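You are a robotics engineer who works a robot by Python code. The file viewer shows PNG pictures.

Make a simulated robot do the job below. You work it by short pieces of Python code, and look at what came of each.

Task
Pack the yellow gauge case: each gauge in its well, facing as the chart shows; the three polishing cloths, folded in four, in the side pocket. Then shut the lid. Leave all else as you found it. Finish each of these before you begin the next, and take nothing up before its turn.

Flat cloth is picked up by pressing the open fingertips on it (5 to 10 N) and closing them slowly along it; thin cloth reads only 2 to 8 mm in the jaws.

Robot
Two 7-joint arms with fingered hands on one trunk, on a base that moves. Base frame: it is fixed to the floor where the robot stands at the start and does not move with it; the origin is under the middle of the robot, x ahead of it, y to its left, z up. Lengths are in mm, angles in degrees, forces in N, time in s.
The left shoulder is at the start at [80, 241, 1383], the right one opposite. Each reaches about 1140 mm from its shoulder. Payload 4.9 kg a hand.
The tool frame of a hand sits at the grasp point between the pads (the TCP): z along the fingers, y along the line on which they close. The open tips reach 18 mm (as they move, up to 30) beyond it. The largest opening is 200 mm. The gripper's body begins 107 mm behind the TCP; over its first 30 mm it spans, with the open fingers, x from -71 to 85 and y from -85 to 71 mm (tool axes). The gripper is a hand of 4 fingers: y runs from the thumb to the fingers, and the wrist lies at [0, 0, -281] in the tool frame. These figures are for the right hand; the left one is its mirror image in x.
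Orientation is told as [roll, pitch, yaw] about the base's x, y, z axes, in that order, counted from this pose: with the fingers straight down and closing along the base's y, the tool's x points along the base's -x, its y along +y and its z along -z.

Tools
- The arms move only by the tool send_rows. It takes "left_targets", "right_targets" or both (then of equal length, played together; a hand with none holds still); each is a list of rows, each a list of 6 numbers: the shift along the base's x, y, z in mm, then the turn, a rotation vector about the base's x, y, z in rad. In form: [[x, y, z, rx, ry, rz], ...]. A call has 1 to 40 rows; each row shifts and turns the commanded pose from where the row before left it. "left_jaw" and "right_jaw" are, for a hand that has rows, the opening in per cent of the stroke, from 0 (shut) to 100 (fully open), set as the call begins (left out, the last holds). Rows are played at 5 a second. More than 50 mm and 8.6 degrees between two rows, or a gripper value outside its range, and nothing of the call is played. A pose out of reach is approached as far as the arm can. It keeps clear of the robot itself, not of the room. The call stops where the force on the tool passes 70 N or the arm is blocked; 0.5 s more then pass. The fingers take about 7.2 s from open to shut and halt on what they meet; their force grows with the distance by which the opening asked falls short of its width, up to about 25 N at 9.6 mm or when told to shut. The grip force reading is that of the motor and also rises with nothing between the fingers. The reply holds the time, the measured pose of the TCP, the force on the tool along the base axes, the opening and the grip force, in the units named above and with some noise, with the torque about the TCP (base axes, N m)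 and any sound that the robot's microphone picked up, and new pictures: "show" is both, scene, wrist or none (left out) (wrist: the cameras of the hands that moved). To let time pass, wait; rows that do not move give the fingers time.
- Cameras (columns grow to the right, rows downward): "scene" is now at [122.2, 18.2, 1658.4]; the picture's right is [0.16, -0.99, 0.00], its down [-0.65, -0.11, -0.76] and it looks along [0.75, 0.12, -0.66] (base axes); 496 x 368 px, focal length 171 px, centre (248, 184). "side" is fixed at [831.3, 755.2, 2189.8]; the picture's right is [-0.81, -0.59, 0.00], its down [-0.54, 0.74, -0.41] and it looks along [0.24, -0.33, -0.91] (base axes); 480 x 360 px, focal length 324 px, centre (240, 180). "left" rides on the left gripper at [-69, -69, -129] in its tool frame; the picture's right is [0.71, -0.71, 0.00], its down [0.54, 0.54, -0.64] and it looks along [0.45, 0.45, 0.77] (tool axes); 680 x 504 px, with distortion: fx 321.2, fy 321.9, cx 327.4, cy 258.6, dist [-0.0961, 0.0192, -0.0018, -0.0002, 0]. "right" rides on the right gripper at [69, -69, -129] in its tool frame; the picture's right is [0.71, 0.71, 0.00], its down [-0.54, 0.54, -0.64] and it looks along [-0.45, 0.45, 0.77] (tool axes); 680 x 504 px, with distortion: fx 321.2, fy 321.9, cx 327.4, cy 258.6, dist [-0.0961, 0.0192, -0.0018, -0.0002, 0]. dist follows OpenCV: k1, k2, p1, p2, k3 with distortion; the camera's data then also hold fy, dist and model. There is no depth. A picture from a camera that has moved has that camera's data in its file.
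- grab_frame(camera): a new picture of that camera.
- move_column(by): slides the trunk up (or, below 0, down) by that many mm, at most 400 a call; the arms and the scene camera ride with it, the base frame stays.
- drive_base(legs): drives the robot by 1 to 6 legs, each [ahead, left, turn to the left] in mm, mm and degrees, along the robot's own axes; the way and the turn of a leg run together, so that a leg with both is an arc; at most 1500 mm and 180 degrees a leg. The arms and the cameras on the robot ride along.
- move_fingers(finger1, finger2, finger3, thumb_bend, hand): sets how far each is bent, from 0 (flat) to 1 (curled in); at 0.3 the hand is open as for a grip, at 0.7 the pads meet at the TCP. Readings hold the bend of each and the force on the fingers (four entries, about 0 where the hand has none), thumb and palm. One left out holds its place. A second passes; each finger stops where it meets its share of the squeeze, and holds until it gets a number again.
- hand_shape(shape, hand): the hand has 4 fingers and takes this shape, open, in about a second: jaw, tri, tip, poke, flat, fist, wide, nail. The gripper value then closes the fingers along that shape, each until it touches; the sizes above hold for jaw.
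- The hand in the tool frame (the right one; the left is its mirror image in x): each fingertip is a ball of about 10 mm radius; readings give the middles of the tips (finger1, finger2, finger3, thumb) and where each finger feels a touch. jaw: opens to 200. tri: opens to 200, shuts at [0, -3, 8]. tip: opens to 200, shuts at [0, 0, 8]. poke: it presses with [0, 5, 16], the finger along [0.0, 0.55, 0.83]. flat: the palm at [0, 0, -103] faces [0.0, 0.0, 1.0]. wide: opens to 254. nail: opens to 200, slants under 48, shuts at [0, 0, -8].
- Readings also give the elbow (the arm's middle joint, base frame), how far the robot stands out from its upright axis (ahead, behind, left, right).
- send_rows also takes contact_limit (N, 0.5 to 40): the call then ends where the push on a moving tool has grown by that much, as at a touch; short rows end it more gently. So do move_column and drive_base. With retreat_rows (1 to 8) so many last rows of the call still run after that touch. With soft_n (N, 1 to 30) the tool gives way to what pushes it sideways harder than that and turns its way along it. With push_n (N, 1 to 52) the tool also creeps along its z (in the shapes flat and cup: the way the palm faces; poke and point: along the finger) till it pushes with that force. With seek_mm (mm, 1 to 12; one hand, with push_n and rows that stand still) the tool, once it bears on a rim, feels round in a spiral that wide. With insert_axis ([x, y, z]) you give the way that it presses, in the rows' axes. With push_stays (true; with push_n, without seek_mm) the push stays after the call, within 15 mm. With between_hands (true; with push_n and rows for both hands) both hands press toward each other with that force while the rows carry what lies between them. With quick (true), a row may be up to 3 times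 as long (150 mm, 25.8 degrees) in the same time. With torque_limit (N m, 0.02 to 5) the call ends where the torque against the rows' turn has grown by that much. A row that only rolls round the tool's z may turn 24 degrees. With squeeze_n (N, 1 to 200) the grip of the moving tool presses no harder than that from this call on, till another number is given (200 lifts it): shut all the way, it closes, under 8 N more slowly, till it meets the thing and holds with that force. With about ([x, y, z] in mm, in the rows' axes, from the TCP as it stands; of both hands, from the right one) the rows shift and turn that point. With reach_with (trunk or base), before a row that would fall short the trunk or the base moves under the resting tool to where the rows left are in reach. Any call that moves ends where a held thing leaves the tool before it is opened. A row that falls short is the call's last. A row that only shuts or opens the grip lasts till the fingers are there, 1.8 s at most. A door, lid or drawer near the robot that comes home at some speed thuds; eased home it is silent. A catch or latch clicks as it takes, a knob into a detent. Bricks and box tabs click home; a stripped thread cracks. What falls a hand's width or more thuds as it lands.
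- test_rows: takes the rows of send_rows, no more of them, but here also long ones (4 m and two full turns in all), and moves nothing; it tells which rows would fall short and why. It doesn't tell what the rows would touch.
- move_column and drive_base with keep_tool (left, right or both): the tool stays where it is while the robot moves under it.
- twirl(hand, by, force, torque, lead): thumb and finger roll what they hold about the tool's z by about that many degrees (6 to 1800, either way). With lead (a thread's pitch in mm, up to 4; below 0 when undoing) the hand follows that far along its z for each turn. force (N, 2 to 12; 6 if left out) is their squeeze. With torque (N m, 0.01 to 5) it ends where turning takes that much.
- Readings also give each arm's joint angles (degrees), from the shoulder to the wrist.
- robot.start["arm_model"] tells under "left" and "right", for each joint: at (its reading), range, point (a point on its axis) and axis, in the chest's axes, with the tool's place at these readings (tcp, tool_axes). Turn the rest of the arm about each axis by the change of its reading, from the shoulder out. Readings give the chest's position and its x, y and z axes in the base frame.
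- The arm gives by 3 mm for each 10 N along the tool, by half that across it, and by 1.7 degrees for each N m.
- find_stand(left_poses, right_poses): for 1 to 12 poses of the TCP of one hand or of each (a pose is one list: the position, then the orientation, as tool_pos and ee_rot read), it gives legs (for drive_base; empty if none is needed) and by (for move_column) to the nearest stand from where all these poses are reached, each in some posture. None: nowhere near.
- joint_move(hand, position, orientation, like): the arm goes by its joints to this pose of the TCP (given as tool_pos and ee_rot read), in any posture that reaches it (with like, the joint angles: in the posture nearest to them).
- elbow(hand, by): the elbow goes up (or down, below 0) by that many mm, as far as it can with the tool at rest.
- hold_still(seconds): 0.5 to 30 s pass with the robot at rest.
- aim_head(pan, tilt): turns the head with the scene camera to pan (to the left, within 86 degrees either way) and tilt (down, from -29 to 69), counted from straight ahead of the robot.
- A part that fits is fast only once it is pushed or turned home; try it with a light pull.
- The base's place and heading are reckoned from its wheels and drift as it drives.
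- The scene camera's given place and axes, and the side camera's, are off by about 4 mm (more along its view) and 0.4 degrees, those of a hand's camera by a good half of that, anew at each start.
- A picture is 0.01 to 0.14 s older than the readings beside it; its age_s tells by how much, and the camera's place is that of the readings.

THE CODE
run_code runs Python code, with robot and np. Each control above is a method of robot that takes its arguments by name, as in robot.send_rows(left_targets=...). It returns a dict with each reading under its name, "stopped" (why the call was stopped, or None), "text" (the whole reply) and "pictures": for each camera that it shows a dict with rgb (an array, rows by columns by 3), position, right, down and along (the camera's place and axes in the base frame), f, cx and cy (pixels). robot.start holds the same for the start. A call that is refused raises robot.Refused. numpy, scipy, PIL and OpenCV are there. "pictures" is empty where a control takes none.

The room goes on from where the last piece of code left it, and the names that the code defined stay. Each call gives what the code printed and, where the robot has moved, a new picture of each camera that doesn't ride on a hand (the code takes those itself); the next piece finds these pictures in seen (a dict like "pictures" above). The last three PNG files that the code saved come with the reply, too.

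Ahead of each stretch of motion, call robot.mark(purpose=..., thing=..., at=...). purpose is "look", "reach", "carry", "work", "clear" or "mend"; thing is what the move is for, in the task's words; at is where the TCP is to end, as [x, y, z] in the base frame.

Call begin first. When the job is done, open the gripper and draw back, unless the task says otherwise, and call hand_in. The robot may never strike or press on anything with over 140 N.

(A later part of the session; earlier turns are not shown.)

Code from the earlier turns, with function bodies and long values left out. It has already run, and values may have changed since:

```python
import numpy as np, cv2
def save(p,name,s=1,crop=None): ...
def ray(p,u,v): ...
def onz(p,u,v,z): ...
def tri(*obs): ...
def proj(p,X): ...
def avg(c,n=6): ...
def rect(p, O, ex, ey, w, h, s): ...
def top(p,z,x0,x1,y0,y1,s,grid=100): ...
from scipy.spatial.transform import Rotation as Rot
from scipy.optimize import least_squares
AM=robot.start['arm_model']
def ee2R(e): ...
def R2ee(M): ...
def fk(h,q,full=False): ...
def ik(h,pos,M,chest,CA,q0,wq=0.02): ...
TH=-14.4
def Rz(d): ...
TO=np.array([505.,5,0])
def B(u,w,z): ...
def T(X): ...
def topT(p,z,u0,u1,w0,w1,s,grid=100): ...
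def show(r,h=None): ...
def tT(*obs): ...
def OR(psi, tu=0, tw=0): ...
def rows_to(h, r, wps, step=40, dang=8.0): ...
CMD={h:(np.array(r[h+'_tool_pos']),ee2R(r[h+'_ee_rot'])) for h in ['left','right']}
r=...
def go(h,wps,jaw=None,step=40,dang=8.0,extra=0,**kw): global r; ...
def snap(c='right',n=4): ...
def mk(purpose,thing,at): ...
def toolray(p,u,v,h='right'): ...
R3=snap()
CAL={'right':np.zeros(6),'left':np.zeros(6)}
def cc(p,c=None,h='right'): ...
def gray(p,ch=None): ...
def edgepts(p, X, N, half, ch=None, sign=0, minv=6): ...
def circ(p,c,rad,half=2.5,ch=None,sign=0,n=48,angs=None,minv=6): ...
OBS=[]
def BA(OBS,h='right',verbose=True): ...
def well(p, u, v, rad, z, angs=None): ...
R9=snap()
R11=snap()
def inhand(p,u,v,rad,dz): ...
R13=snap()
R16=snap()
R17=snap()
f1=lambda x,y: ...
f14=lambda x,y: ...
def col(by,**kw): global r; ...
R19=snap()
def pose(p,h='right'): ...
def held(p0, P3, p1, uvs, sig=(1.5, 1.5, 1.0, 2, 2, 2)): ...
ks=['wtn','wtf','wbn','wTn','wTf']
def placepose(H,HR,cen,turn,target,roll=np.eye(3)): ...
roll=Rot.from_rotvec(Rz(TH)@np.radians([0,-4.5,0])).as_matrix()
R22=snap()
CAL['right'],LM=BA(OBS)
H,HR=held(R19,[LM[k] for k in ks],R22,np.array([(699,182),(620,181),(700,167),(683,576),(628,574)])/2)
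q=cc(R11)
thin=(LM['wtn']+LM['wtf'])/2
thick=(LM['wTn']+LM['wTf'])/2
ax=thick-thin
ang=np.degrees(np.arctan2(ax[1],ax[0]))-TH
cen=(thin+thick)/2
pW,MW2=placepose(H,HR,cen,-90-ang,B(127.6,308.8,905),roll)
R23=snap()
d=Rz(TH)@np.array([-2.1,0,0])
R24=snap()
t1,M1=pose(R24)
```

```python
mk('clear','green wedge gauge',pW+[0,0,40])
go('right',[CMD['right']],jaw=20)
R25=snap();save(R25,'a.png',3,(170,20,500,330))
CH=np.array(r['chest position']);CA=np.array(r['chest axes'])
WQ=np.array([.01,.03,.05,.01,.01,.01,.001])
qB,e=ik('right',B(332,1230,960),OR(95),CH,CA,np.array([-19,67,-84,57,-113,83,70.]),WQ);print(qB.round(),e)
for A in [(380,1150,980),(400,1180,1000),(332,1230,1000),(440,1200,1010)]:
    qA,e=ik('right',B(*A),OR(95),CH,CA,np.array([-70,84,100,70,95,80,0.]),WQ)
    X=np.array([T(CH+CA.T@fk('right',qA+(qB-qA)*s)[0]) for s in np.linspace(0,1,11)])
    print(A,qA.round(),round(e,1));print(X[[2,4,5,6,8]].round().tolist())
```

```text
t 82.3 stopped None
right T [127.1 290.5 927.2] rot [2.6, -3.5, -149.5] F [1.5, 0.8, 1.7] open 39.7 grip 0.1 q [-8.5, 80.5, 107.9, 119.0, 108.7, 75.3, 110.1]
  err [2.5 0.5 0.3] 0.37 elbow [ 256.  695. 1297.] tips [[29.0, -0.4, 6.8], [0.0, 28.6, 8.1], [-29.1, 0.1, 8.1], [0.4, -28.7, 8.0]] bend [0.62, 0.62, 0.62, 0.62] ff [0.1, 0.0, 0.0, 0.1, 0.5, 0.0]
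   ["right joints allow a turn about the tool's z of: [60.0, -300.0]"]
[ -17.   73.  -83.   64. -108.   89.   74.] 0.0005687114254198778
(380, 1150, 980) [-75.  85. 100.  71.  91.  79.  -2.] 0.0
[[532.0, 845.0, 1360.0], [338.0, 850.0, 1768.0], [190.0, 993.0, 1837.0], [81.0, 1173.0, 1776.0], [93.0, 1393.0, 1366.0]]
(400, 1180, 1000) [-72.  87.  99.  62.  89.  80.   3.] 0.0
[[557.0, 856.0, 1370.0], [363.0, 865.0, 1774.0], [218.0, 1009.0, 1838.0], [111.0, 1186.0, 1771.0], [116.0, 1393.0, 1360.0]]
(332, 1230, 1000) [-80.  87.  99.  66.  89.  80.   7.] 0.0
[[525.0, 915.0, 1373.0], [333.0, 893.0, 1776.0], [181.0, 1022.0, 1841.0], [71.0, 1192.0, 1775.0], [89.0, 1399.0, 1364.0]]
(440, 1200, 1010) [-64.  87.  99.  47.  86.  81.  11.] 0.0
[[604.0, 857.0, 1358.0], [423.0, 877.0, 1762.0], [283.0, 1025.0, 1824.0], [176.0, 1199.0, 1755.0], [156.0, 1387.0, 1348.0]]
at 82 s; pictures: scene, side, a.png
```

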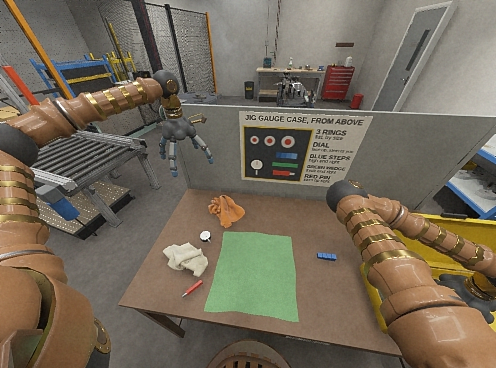

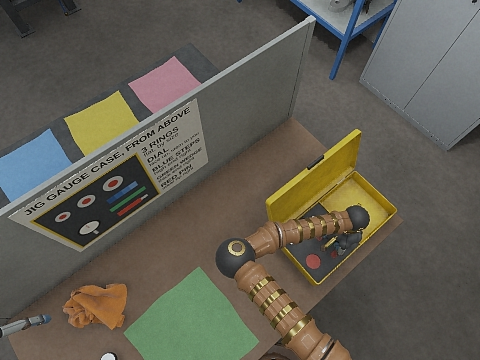

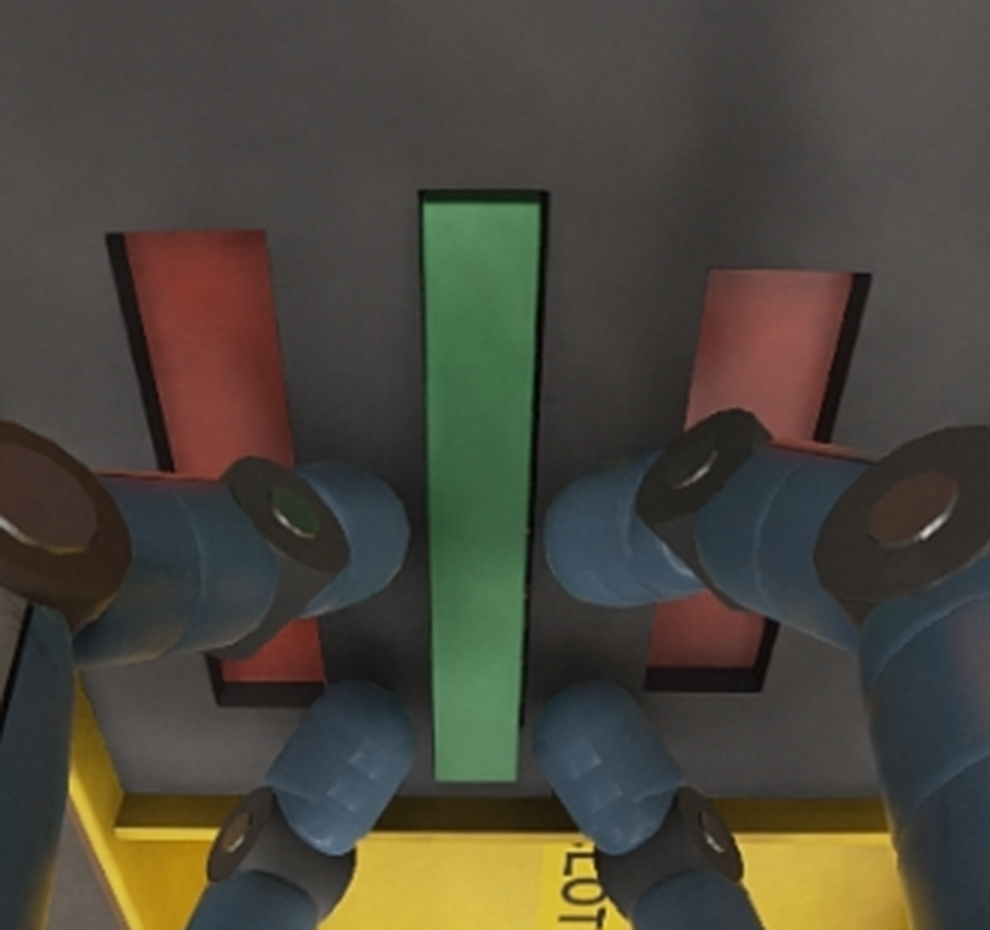

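```python
def body(h,q):
    x,A,pts=fk(h,q,True);W=lambda p:T(CH+CA.T@p);z=A[:,2]
    sp=[(W(x),55),(W(x-55*z),95),(W(x-120*z),120),(W(x-200*z),55),(W(x-281*z),60)]
    el,wr=pts[3],x-281*z
    sp+=[(W(el+(wr-el)*s),65) for s in (0,.33,.66)]
    return sp
def clear(sp):
    m=1e9
    for p,rad in sp:
        d=[692-p[0] if p[2]<1450 else 1e3,p[2]-(880 if p[0]>-30 else 0)]
        lo,hi=np.array([30,0,850]),np.array([290,485,935]);d.append(np.linalg.norm(np.maximum(0,np.maximum(lo-p,p-hi))))
        lo,hi=np.array([290,0,850]),np.array([385,485,1165]);d.append(np.linalg.norm(np.maximum(0,np.maximum(lo-p,p-hi))))
        m=min(m,min(d)-rad)
    return m
def leg(h,a,b,n=13):
    qs=[a+(b-a)*s for s in np.linspace(0,1,n)];sp=[body(h,q) for q in qs];X=np.array([s[0][0] for s in sp])
    d=X[-1]-X[0];t=np.clip((X-X[0])@d/(d@d),0,1);dev=np.linalg.norm(X-X[0]-t[:,None]*d,axis=1).max()
    return dev,min(X[0,2],X[-1,2])-X[:,2].min(),min(clear(s) for s in sp[1:-1]),np.linalg.norm(np.diff(X,axis=0),axis=1).sum(),X
qn=np.array(r['right_joint angles'])
qS,e=ik('right',B(150,560,1080),OR(-100),CH,CA,qn,WQ);print(qS.round(),e)
qE,e=ik('right',B(300,1170,1020),OR(5),CH,CA,np.array([-10,67,-84,70,70,-89,-15.]),WQ);print(qE.round(),e)
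print(leg('right',qS,qE)[:4],leg('right',qS,qE)[4].round().tolist())
from scipy.optimize import minimize
def cost(qm):
    qm=np.r_[qm,30];a=leg('right',qS,qm,9);b=leg('right',qm,qE,9)
    rg=np.array(AM['right']['range'])
    pen=sum(max(0,l[0]-150)*10+max(0,l[1]-30)*10+max(0,50-l[2])*10 for l in (a,b))+20*np.maximum(0,rg[:,0]+8-qm).sum()+20*np.maximum(0,qm-rg[:,1]+8).sum()
    return a[3]+b[3]+pen+1.5*(np.abs(qm-qS).sum()+np.abs(qm-qE).sum())
best=None
for q0 in [[-20,45,5,115,85,-5],[-30,60,20,120,90,10],[0,40,-20,110,80,-20]]:
    s=minimize(cost,q0,method='Nelder-Mead',options=dict(maxfev=500,xatol=1,fatol=2,initial_simplex=np.array([q0]+[np.array(q0)+15*e_ for e_ in np.eye(6)])))
    print(s.x.round(),round(s.fun))
    if best is None or s.fun<best.fun:best=s
qm=np.r_[best.x,30]
for a,b in [(qS,qm),(qm,qE)]:
    l=leg('right',a,b);print(np.round(l[:4]),l[4][::2].round().tolist())
x,A,pts=fk('right',qm,True);print(Rz(TH).T@CA.T@A[:,2],T(CH+CA.T@pts[3]))
```

```text
[-48.  96.  96. 143.  92.  81.  94.] 0.005638366519089531
[ -7.  75. -82.  83.  74. -96.  -8.] 0.0007822671484278284
(np.float64(993.4523077672501), np.float64(0.0), np.float64(27.910408778415217), np.float64(2841.5393891739177)) [[150.0, 560.0, 1080.0], [202.0, 410.0, 1196.0], [221.0, 306.0, 1378.0], [206.0, 281.0, 1598.0], [167.0, 353.0, 1813.0], [121.0, 518.0, 1979.0], [87.0, 748.0, 2056.0], [79.0, 997.0, 2024.0], [101.0, 1212.0, 1887.0], [148.0, 1349.0, 1673.0], [206.0, 1383.0, 1426.0], [261.0, 1315.0, 1195.0], [300.0, 1170.0, 1020.0]]
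[ 46.  46.  22.  97. 135. -82.] 6111
[ 53. -17. -57. 143.  35.  68.] 5873
[ 12.   6.  55. 124. 134. -47.] 6099
[244.   0.  32. 850.] [[150.0, 560.0, 1080.0], [50.0, 351.0, 1217.0], [-47.0, 301.0, 1378.0], [-65.0, 346.0, 1483.0], [-23.0, 410.0, 1494.0], [22.0, 466.0, 1437.0], [42.0, 525.0, 1377.0]]
[ 285.   29.   25. 1232.] [[42.0, 525.0, 1377.0], [265.0, 682.0, 1423.0], [372.0, 946.0, 1386.0], [357.0, 1174.0, 1257.0], [300.0, 1271.0, 1098.0], [278.0, 1246.0, 997.0], [300.0, 1170.0, 1020.0]]
[-0.23258319 -0.7293612   0.64329094] [-220.6855785   785.5567641   949.16980155]
at 82 s; pictures: none, as the robot has not moved
```

```python
p0,M0=CMD['right']
MS=OR(-138)
mk('reach','blue steps gauge',B(306,615,880))
go('right',[(p0+[0,0,25],M0,12),(B(140,340,985),OR(-135),35),(B(215,570,990),OR(-136),45),(B(300,615,950),MS,30)],jaw=25)
R26=snap();save(R26,'a.png',2)
```

```text
t 85.7 stopped None
right T [301.8 616.1 949.4] rot [0.1, -0.4, -152.1] F [-0.1, -0.5, 2.1] open 49.4 grip 0.1 q [-48.0, 90.6, 111.5, 119.2, 100.4, 70.8, 153.8]
  err [ 1.8  1.1 -0.6] 0.51 elbow [ 150.  977. 1374.] tips [[33.9, -0.1, 8.7], [0.3, 34.8, 7.9], [-35.1, 0.1, 8.0], [-0.2, -34.8, 7.6]] bend [0.6, 0.6, 0.6, 0.6] ff [0.1, 0.1, 0.1, 0.0, 0.1, 0.1]
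   ["right joints allow a turn about the tool's z of: [20.0, -340.0]"]
at 86 s; pictures: scene, side, a.png
```

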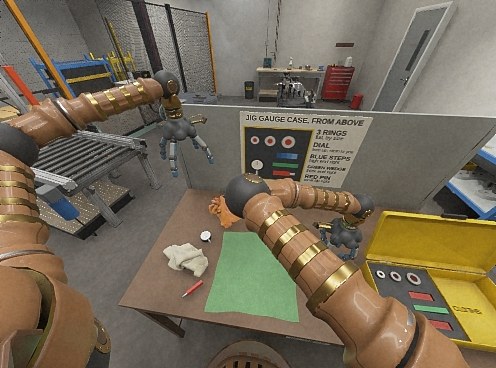

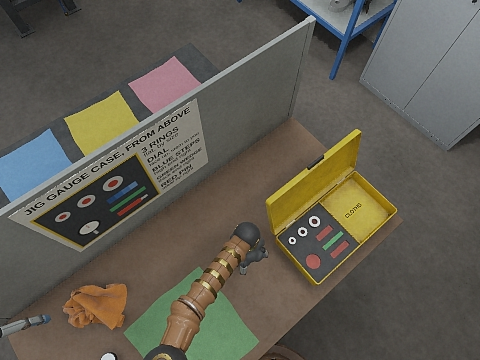

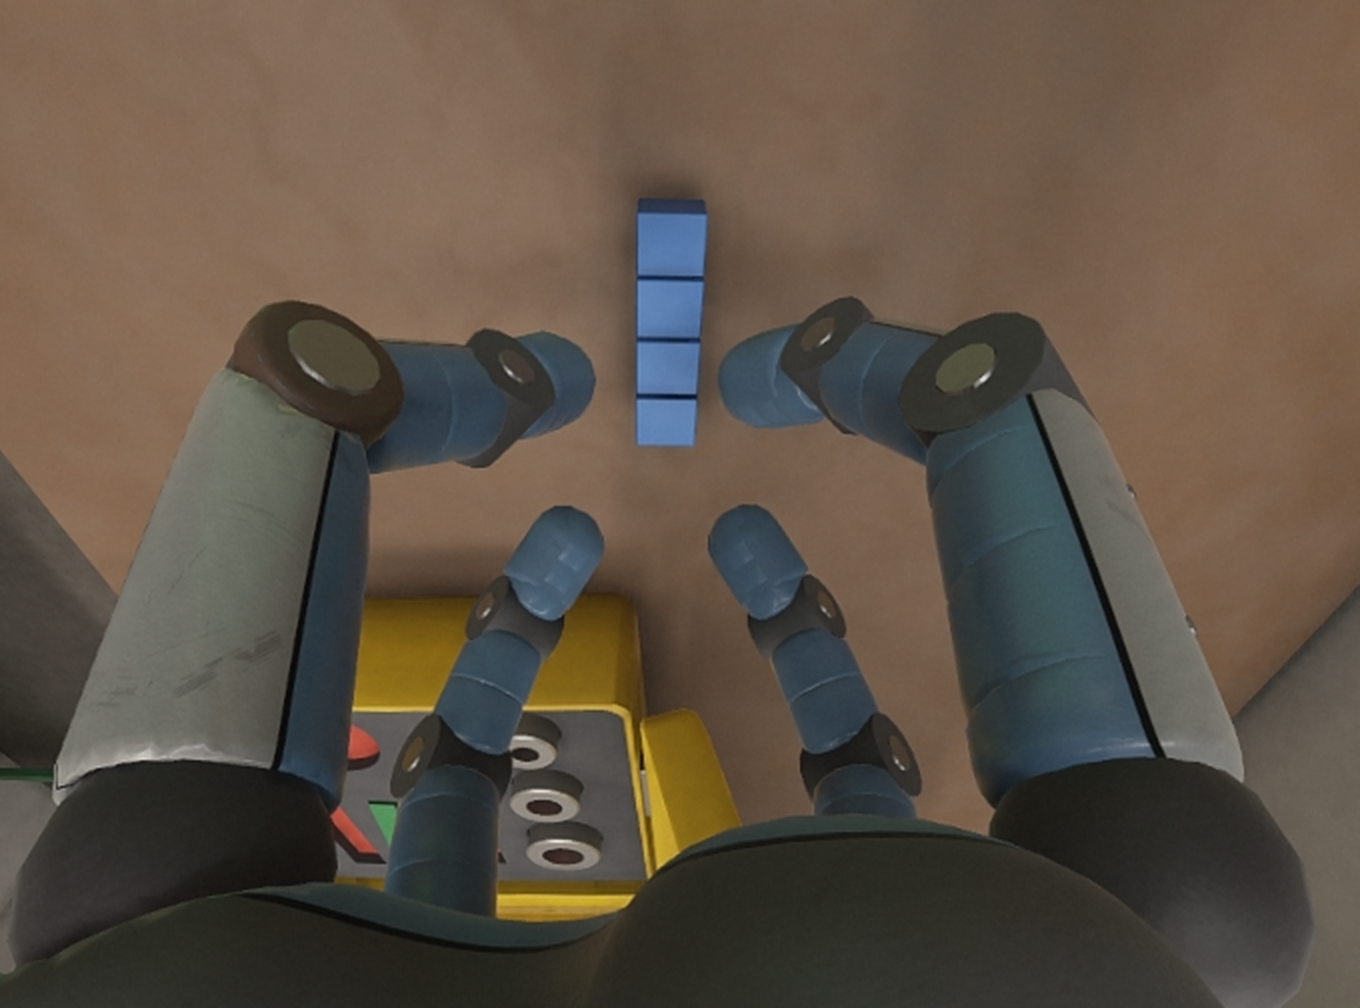

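```python
for nm,ps in [('st1',[(R26,637.5,212.5)]),('st2',[(R26,707,214)]),('st3',[(R26,637,444.5),(R9,221,110)]),('st4',[(R26,694,446),(R9,152,112)]),('st5',[(R26,637,401),(R9,243,180)]),('st6',[(R26,697,402),(R9,172,180)]),('st7',[(R26,637,342),(R9,264,243)]),('st8',[(R26,701,344),(R9,200,241)])]:
    for p,u,v in ps:OBS.append((nm,p,np.array([u/2,v/2]),0.5))
CAL['right'],LM=BA(OBS,verbose=False);print(CAL['right'].round(2))
for k in ['st%d'%i for i in range(1,9)]+['swNL','swFL']:print(k,T(LM[k]).round(1))
print('bottom',T(onz(cc(R26),639/2,198/2,852)),T(onz(cc(R9),262/2,100/2,852)))
```

```text
[-0.92  0.52  1.11  0.14  0.09  0.12]
st1 [297.3 660.8 869.4]
st2 [318.6 659.6 869.8]
st3 [292.3 581.1 877.7]
st4 [313.2 580.3 878.8]
st5 [292.8 600.3 878.1]
st6 [314.6 599.  879.5]
st7 [294.5 620.7 874.9]
st8 [316.3 619.  875.4]
swNL [159.6 349.7 907. ]
swFL [183.5 349.5 907.7]
bottom [297.47602017 660.9243385  852.        ] [292.44521587 581.4615569  852.        ]
at 86 s; pictures: none, as the robot has not moved
```

```python
MS=OR(-138.9)
go('right',[(B(303.4,613.5,900),MS,20),(B(303.4,613.5,878.8),MS,8)])
R27=snap();save(R27,'b.png',1.5)
go('right',[CMD['right']],jaw=0,squeeze_n=12,extra=3)
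mk('carry','blue steps gauge',B(171.5,303,931))
go('right',[(B(301,612,905),MS,12),(B(262,595,970),MS,30),(B(200,540,990),OR(-137),40),(B(175,380,985),OR(-135),42),(B(169.5,303,965),OR(-135.2),28)],extra=1)
R28=snap();save(R28,'a.png',2)
```

```text
t 87.5 stopped None
right T [305.4 613.7 877.9] rot [0.1, -0.6, -153.1] F [1.0, -0.6, 0.7] open 49.4 grip 0.0 q [-46.1, 85.1, 116.9, 114.2, 106.2, 67.6, 155.4]
  err [ 2.   0.2 -0.9] 0.64 elbow [ 156.  965. 1327.] tips [[33.9, -0.1, 8.7], [0.3, 34.8, 7.9], [-35.1, 0.1, 8.0], [-0.2, -34.8, 7.6]] bend [0.6, 0.6, 0.6, 0.6] ff [0.0, 0.0, 0.1, 0.1, 0.0, 0.0]
   ["right joints allow a turn about the tool's z of: [20.0, -360.0]"]
t 89.6 stopped None
right T [305.5 613.7 877.8] rot [0.1, -0.6, -153.1] F [0.6, -0.1, -0.1] open 32.6 grip 11.9 q [-46.1, 85.1, 116.9, 114.2, 106.2, 67.6, 155.4]
  err [ 2.1  0.2 -1. ] 0.64 elbow [ 156.  965. 1327.] tips [[24.9, 3.0, 6.8], [2.5, 22.3, 7.2], [-24.3, -1.7, 6.0], [-0.6, -24.2, 7.4]] bend [0.65, 0.65, 0.65, 0.63] ff [11.6, 8.7, 8.8, 0.0, 11.5, 0.0]
   ["right joints allow a turn about the tool's z of: [20.0, -360.0]"]
t 93.5 stopped None
right T [171.7 302.7 964.4] rot [0.1, -0.6, -149.5] F [1.8, -0.7, -1.6] open 31.4 grip 11.7 q [-9.2, 84.3, 104.4, 115.5, 101.5, 79.2, 116.0]
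  err [ 2.2 -0.3 -0.6] 0.62 elbow [ 261.  700. 1329.] tips [[20.1, 3.6, 5.9], [4.1, 21.7, 6.1], [-22.7, -3.2, 5.8], [0.8, -20.9, 6.3]] bend [0.67, 0.66, 0.66, 0.64] ff [12.0, 10.2, 11.2, 0.1, 11.4, 0.0]
   ["right joints allow a turn about the tool's z of: [50.0, -300.0]"]
at 93 s; pictures: scene, side, b.png, a.png
```

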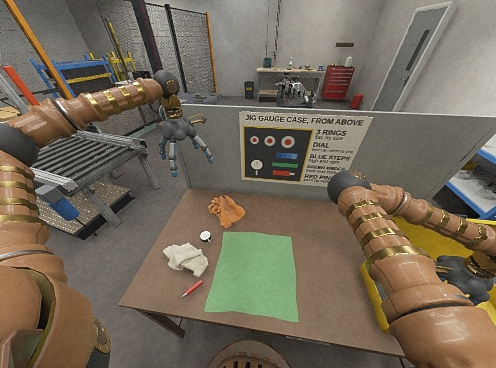

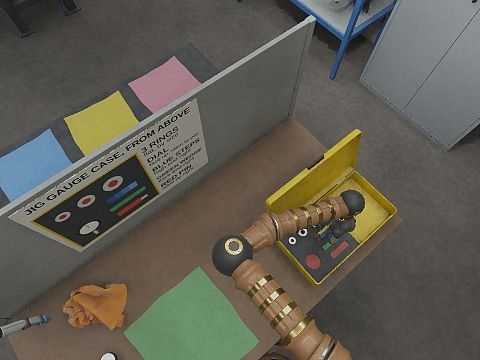

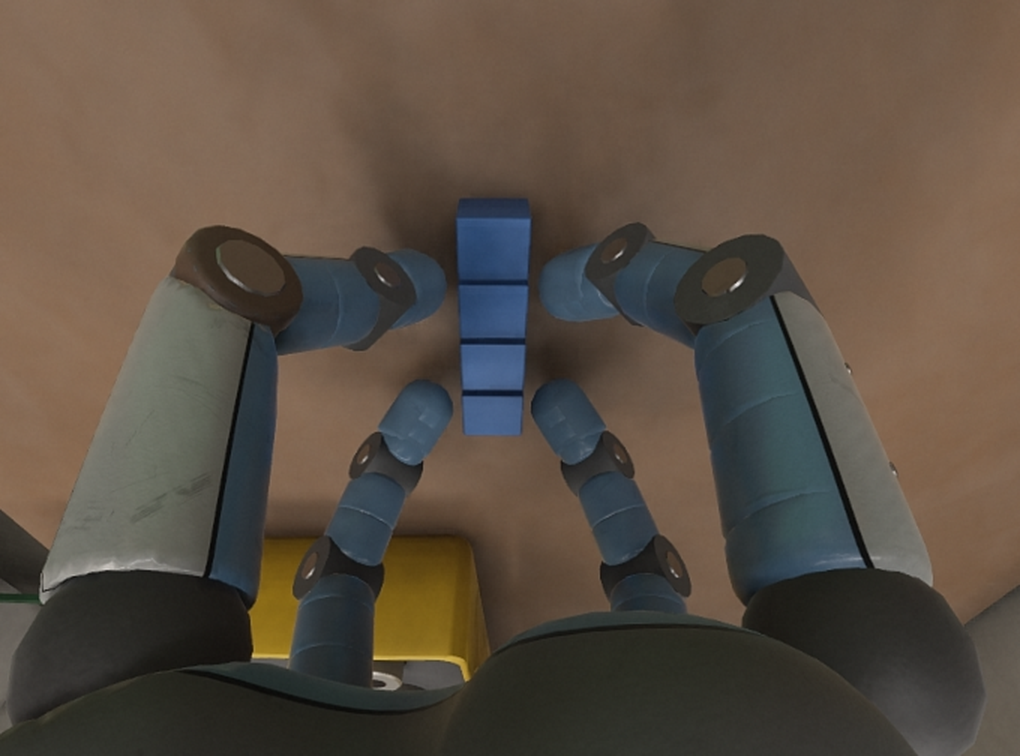

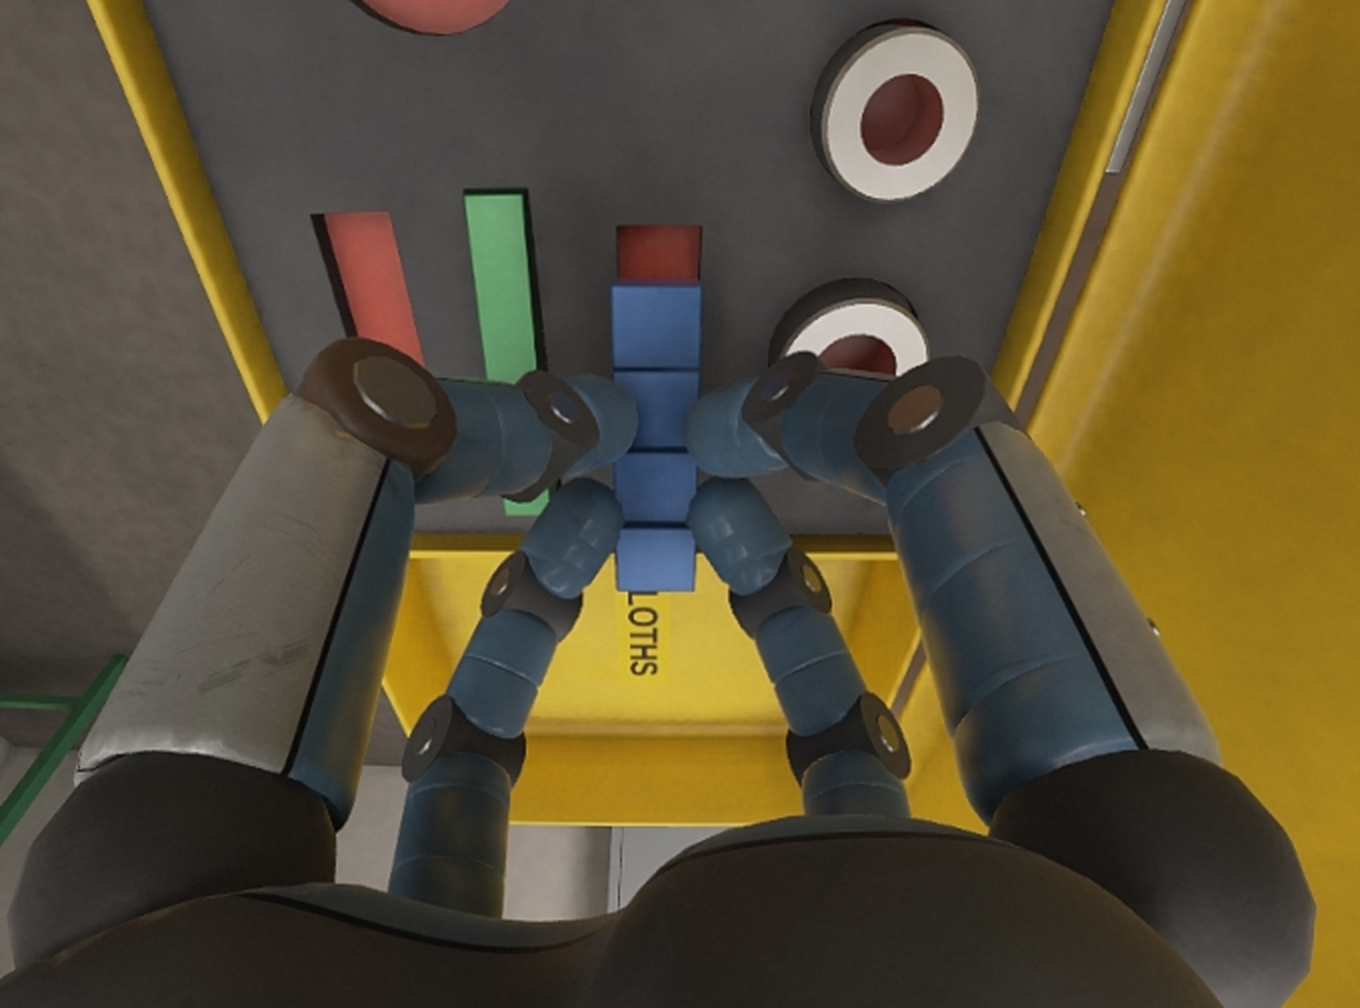

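```python
save(R28,'a.png',6,(260,100,400,310));save(R27,'b.png',6,(260,100,400,310))
```

```text
at 93 s; pictures: a.png, b.png
```

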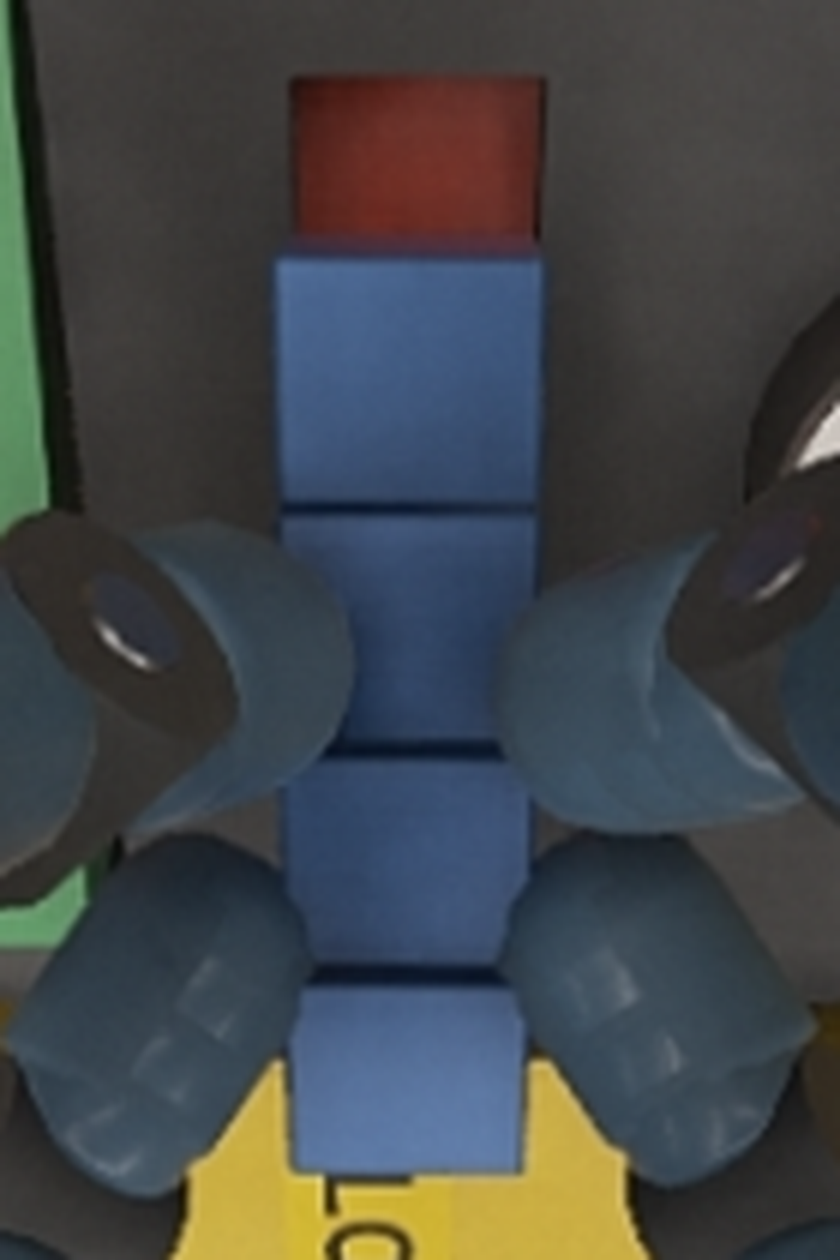

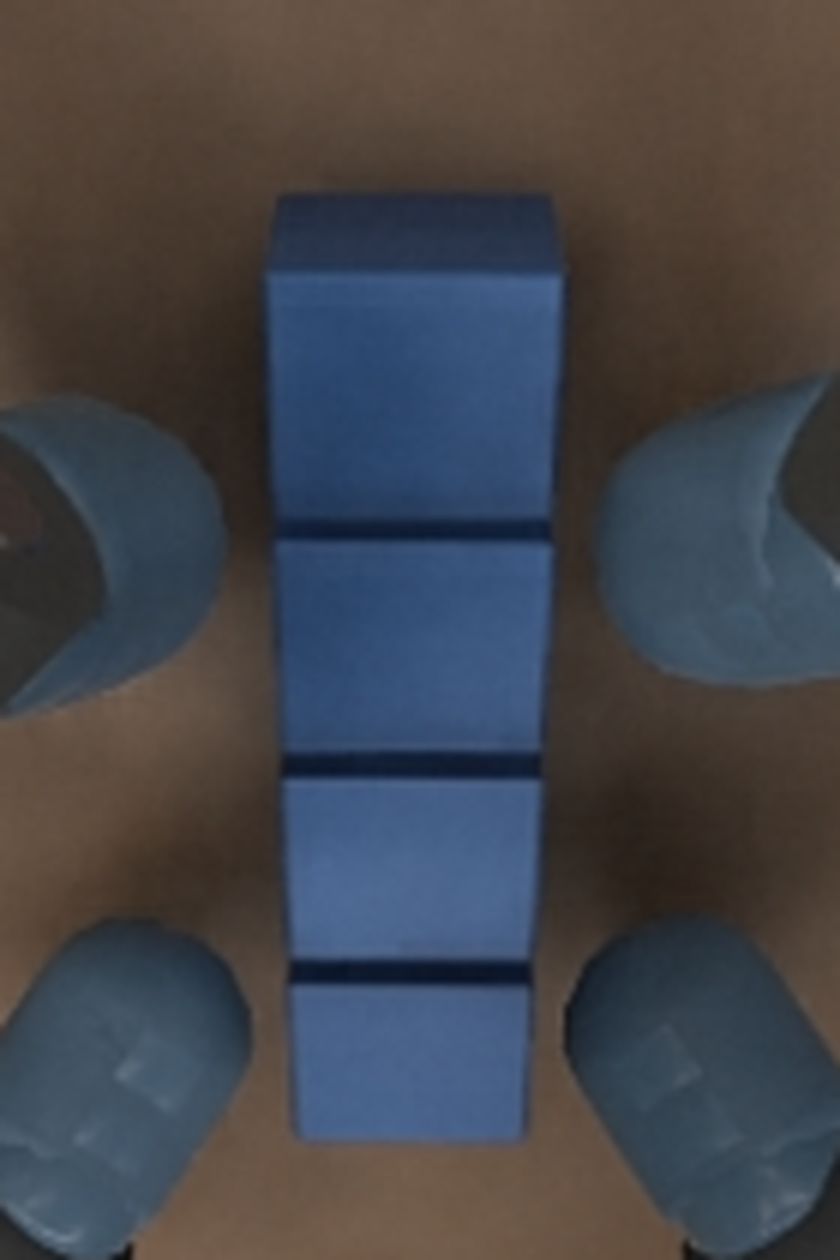

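```python
g=lambda x,y:(260+x/6,100+y/6)
o27=[g(*a) for a in [(277,195),(552,195),(266,271),(565,271),(274,540),(554,541),(282,778),(545,778),(289,984),(534,985),(296,1141),(526,1142)]]
o28=[g(*a) for a in [(287,239),(539,239),(273,257),(547,257),(278,516),(540,517),(283,759),(536,758),(288,987),(531,987),(290,1174),(525,1174)]]
def stepmodel(L,W,h0,dh):
    pts=[]
    for s,h in [(0,0),(0,h0),(L/4,h0+dh),(L/2,h0+2*dh),(3*L/4,h0+3*dh),(L,h0+3*dh)]:
        pts+=[(-W/2,L/2-s,h),(W/2,L/2-s,h)]
    return np.array(pts)
def f(x):
    Pm=stepmodel(*x[:4])
    A=(Pm@Rz(x[6]).T+[x[4],x[5],852])@Rz(TH).T+TO
    Bm=(Pm@Rot.from_rotvec(np.radians(x[10:13])).as_matrix().T+x[7:10])@Rz(TH).T+TO
    res=[(proj(cc(R27),A)-o27).ravel()/0.4,(proj(cc(R28),Bm)-o28).ravel()/0.4]
    res.append((proj(cc(R26),A[[2,3,10,11,8,9,6,7]])-np.array([(637.5,212.5),(707,214),(637,444.5),(694,446),(637,401),(697,402),(637,342),(701,344)])/2).ravel()/0.5)
    res.append((proj(cc(R9),A[[10,11]])-np.array([(221,110),(152,112)])/2).ravel()/0.5)
    res.append((proj(cc(R3),A[[2,3]])-np.array([(1093,155),(992,142)])/2).ravel()/0.5)
    return np.concatenate(res)
s=least_squares(f,[80,21,18,3,305,620,-3.7,171,308,935,0,0,0]);sd=np.sqrt(np.diag(np.linalg.inv(s.jac.T@s.jac)))
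print(s.x.round(2),sd.round(2),s.cost)
Ro=Rot.from_rotvec(np.radians(s.x[10:13])).as_matrix();t1,M1=pose(R28)
for t in r['right_fingertips']:print(((T(t1+M1@np.array(t))-s.x[7:10])@Ro).round(1))
sx=s.x
```

```text
[ 7.9810e+01  2.1580e+01  1.7330e+01  3.0700e+00  3.0520e+02  6.2036e+02
 -3.7400e+00  1.7103e+02  3.0204e+02  9.3412e+02 -1.4210e+01 -5.9000e-01
  9.0000e-02] [0.17 0.08 0.21 0.09 0.05 0.09 0.09 0.21 0.26 0.34 0.39 0.53 0.23] 30.433923200113824
[17.7  5.9 26.3]
[ 19.1 -17.4  20.3]
[-17.5 -18.8  20.9]
[-13.3   9.6  27.3]
at 93 s; pictures: none, as the robot has not moved
```

```python
def objtool(p,cT,Ro):
    t1,M1=pose(p);return M1.T@(B(*cT)-t1),M1.T@Rz(TH)@Ro
def toolfor(ct,Rt,cT,Ro=np.eye(3)):
    M=Rz(TH)@Ro@Rt.T;return B(*cT)-M@ct,M
def staticerr():
    t,M=np.array(r['right_tool_pos']),ee2R(r['right_ee_rot']);return t-CMD['right'][0],M@CMD['right'][1].T
ct,Rt=objtool(R28,sx[7:10],Ro)
pS,MS2=toolfor(ct,Rt,(171.5,308.8,912.5))
de,dR=staticerr()
go('right',[(pS-de+[0,0,10],dR.T@MS2,8),(pS-de,dR.T@MS2,4)],dang=4,extra=1)
R29=snap();save(R29,'a.png',6,(260,100,400,310))
t1,M1=pose(R29);print(T(t1+M1@ct),np.degrees(Rot.from_matrix(Rz(TH).T@M1@Rt).as_rotvec()))
```

```text
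t 95.4 stopped None
right T [172.  301.9 942.1] rot [-10.5, 9.1, -150.3] F [0.2, -1.8, 2.1] open 31.2 grip 12.0 q [0.8, 85.0, 107.3, 105.0, 94.7, 87.6, 117.0]
  err [ 1.8 -0.4 -0.5] 0.49 elbow [ 259.  623. 1333.] tips [[20.1, 3.8, 5.7], [4.1, 21.7, 6.1], [-22.7, -3.2, 5.8], [0.8, -20.9, 6.3]] bend [0.67, 0.66, 0.66, 0.64] ff [12.0, 11.5, 12.2, 0.1, 11.6, 0.0]
   ["right joints allow a turn about the tool's z of: [50.0, -290.0]"]
[171.07786812 308.70462488 912.60293798] [ 0.12134159 -0.08196359  0.07273137]
at 95 s; pictures: scene, side, a.png
```

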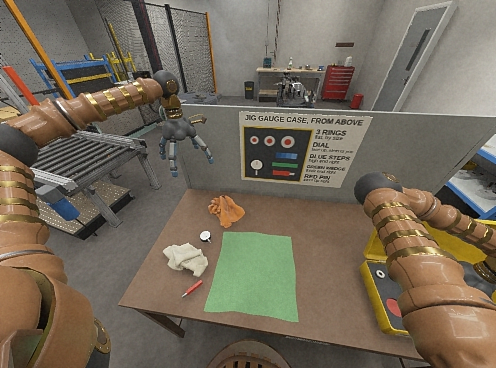

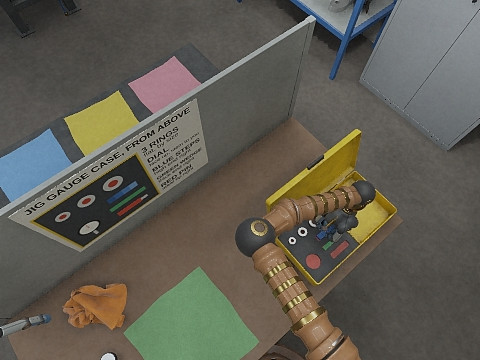

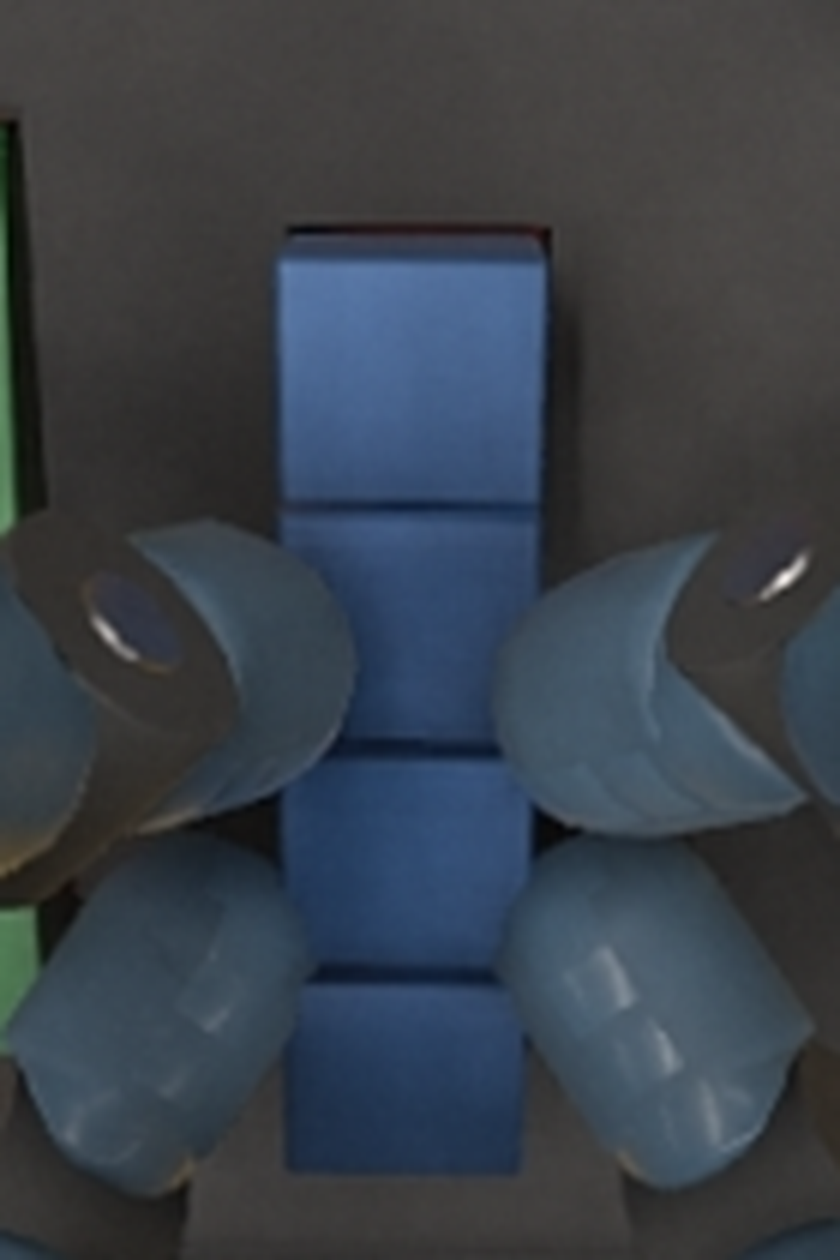

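```python
p0,M0=CMD['right'];d=Rz(TH)@np.array([0.5,0.1,0])
go('right',[(p0+d+[0,0,-2],M0,2),(p0+d+[0,0,-9],M0,2.5)],contact_limit=5)
R30=snap();save(R30,'b.png',3,(170,20,500,330))
t1,M1=pose(R30);print(T(t1+M1@ct))
if not r['stopped'] or T(t1+M1@ct)[2]<905:
    mk('clear','blue steps gauge',p0+[0,0,40])
    go('right',[CMD['right']],jaw=22)
    R31=snap();save(R31,'a.png',3,(170,20,500,330))
```

```text
t 96.8 stopped None
right T [172.7 302.2 935.3] rot [-10.6, 9.3, -150.3] F [-0.1, -3.8, 5.9] open 31.4 grip 11.8 q [1.0, 84.6, 107.9, 104.4, 95.1, 87.4, 117.2]
  err [ 1.9 -0.2  1.7] 0.32 elbow [ 259.  621. 1329.] tips [[19.3, 3.9, 5.4], [3.0, 22.6, 5.4], [-22.9, -3.2, 7.1], [0.8, -20.9, 6.3]] bend [0.67, 0.66, 0.65, 0.64] ff [14.1, 11.2, 12.6, 0.1, 13.8, 0.0]
   ["right joints allow a turn about the tool's z of: [50.0, -290.0]"]
[171.74277461 309.18026807 905.82698067]
t 98.5 stopped None
right T [173.  302.3 935.2] rot [-10.6, 9.3, -150.3] F [0.6, -4.4, 1.2] open 43.4 grip 0.1 q [1.0, 84.6, 107.9, 104.4, 95.0, 87.3, 117.2]
  err [ 2.2 -0.1  1.6] 0.32 elbow [ 258.  622. 1329.] tips [[31.0, 1.0, 8.2], [0.1, 31.4, 6.7], [-31.6, -0.1, 8.4], [0.2, -30.6, 8.0]] bend [0.62, 0.62, 0.61, 0.61] ff [0.0, 0.0, 0.0, 0.0, 0.0, 0.0]
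   ["right joints allow a turn about the tool's z of: [50.0, -290.0]"]
at 99 s; pictures: scene, side, b.png, a.png
```

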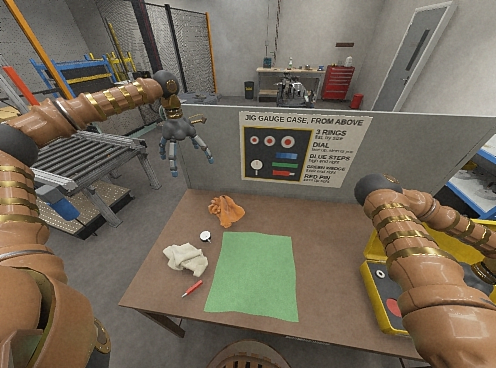

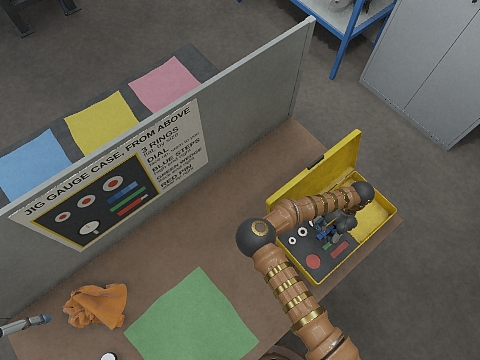

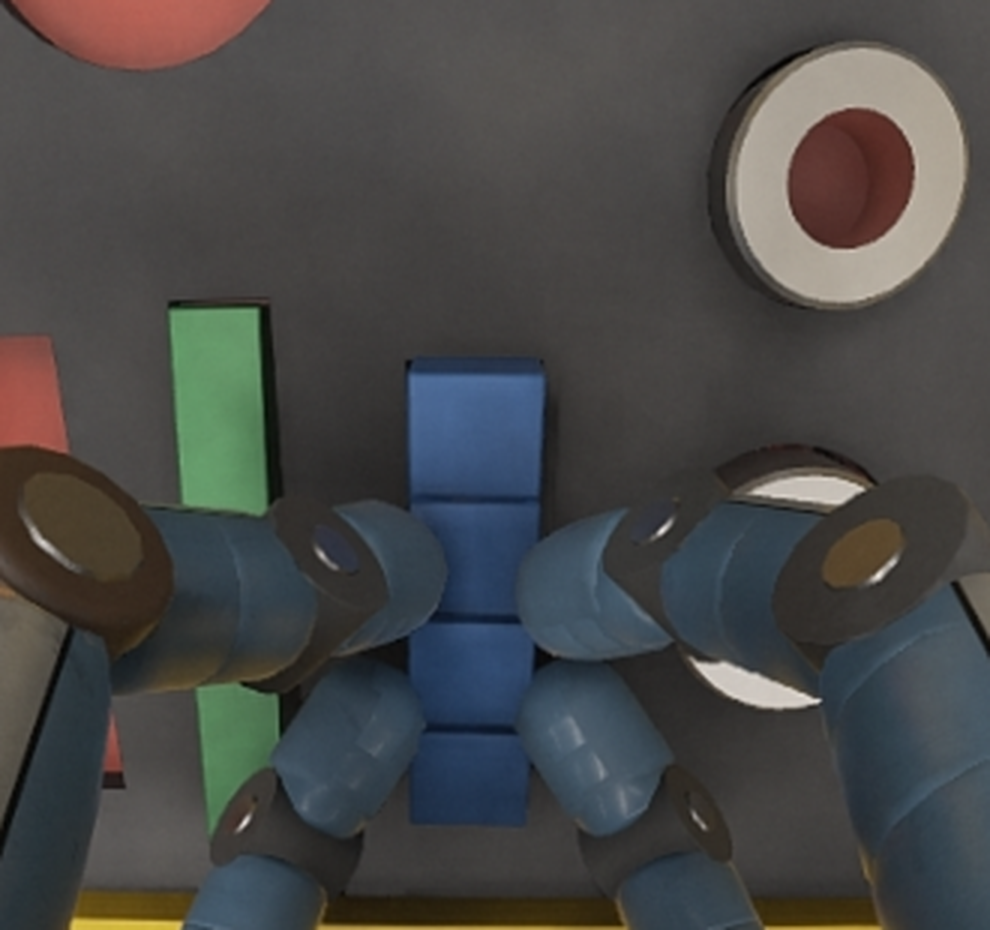

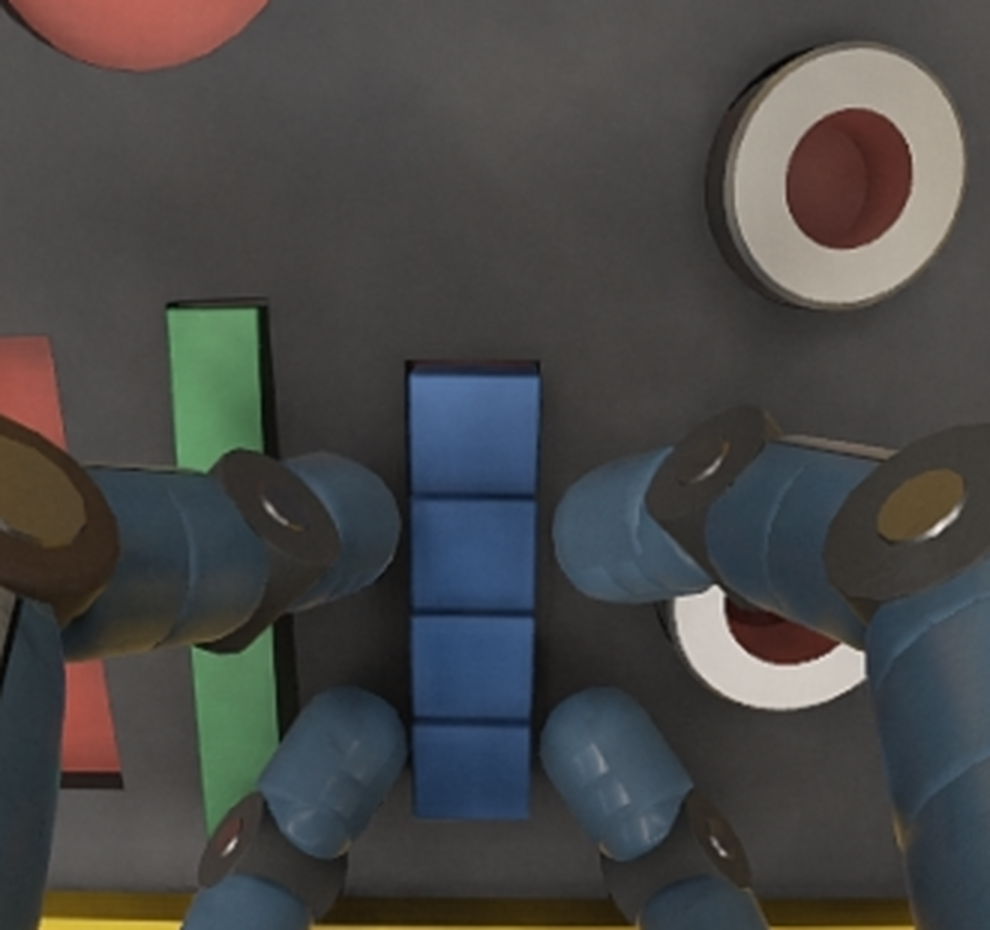

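```python
g=lambda x,y:(170+x/3,20+y/3)
o=[g(*a) for a in [(409,374),(539,375),(411,499),(536,500),(412,616),(535,617),(413,724),(532,725),(414,818),(529,819)]]
Pm=stepmodel(*sx[:4])[2:]
s=least_squares(lambda x:(proj(cc(R31),(Pm@Rot.from_rotvec(np.radians(x[3:])).as_matrix().T+x[:3])@Rz(TH).T+TO)-o).ravel(),[171.5,308.8,902,0,0,0]);print(s.x.round(1),np.abs(s.fun).max())
# posture path with the TCP on a line: hand leans to the forearm, elbow swings under, hand comes back down
def ikc(pos,j3,j6,q0):
    pc=CA@(pos-CH)
    def f(x):
        q=np.array([x[0],x[1],j3,x[2],x[3],j6,0]);t,A=fk('right',q);z=CA.T@A[:,2]
        return np.r_[t-pc,(z[2]+1)*3,0.02*(x[3]-q0[4])]
    s=least_squares(f,q0[[0,1,3,4]],bounds=([-105,-60,4,-160],[105,122,145,160]));x=s.x
    q=np.array([x[0],x[1],j3,x[2],x[3],j6,q0[6]]);t,A,pts=fk('right',q,True)
    return q,np.linalg.norm(t-pc),Rz(TH).T@CA.T@A[:,2],T(CH+CA.T@pts[3])
q=np.array(r['right_joint angles'])
for s_,j3,j6 in [(0,100,75),(.15,100,30),(.3,90,0),(.4,60,-20),(.5,20,-40),(.65,-20,-70),(.8,-50,-90),(1,-80,-92)]:
    pos=B(250,640,1030)*(1-s_)+B(320,1200,1000)*s_
    q,e,z,el=ikc(pos,j3,j6,q);print(q.round(),round(e),z.round(2),el.round(),round(clear(body('right',q))))
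```

```text
[ 1.715e+02  3.077e+02  8.998e+02  4.000e-01  3.000e-01 -2.000e-01] 0.49562186467221636
[-64.  88. 100. 130.  95.  75. 117.] 0 [ 0.01 -0.16 -0.99] [  58. 1051. 1357.] 59
[-97. 101. 100. 142.  91.  30. 117.] 132 [ 0.5  -0.5  -0.71] [-192. 1115. 1464.] 179
[-105.  122.   90.  145.   57.    0.  117.] 327 [ 0.72 -0.53 -0.44] [-235. 1051. 1620.] 223
[-105.  122.   60.  145. -110.  -20.  117.] 494 [ 0.69 -0.53 -0.49] [-238. 1039. 1638.] 259
[-105.  122.   20.  145. -131.  -40.  117.] 704 [ 0.64 -0.56 -0.53] [-257. 1024. 1653.] 373
[-105.  122.  -20.  145. -156.  -70.  117.] 800 [ 0.63 -0.33 -0.7 ] [-284. 1018. 1653.] 463
[-105.  122.  -50.  145. -160.  -90.  117.] 845 [ 0.87 -0.13 -0.48] [-303. 1020. 1643.] 519
[ -7.  37. -80. 103. -26. -92. 117.] 0 [ 0.89  0.18 -0.42] [  88.  743. 1032.] 48
at 99 s; pictures: none, as the robot has not moved
```

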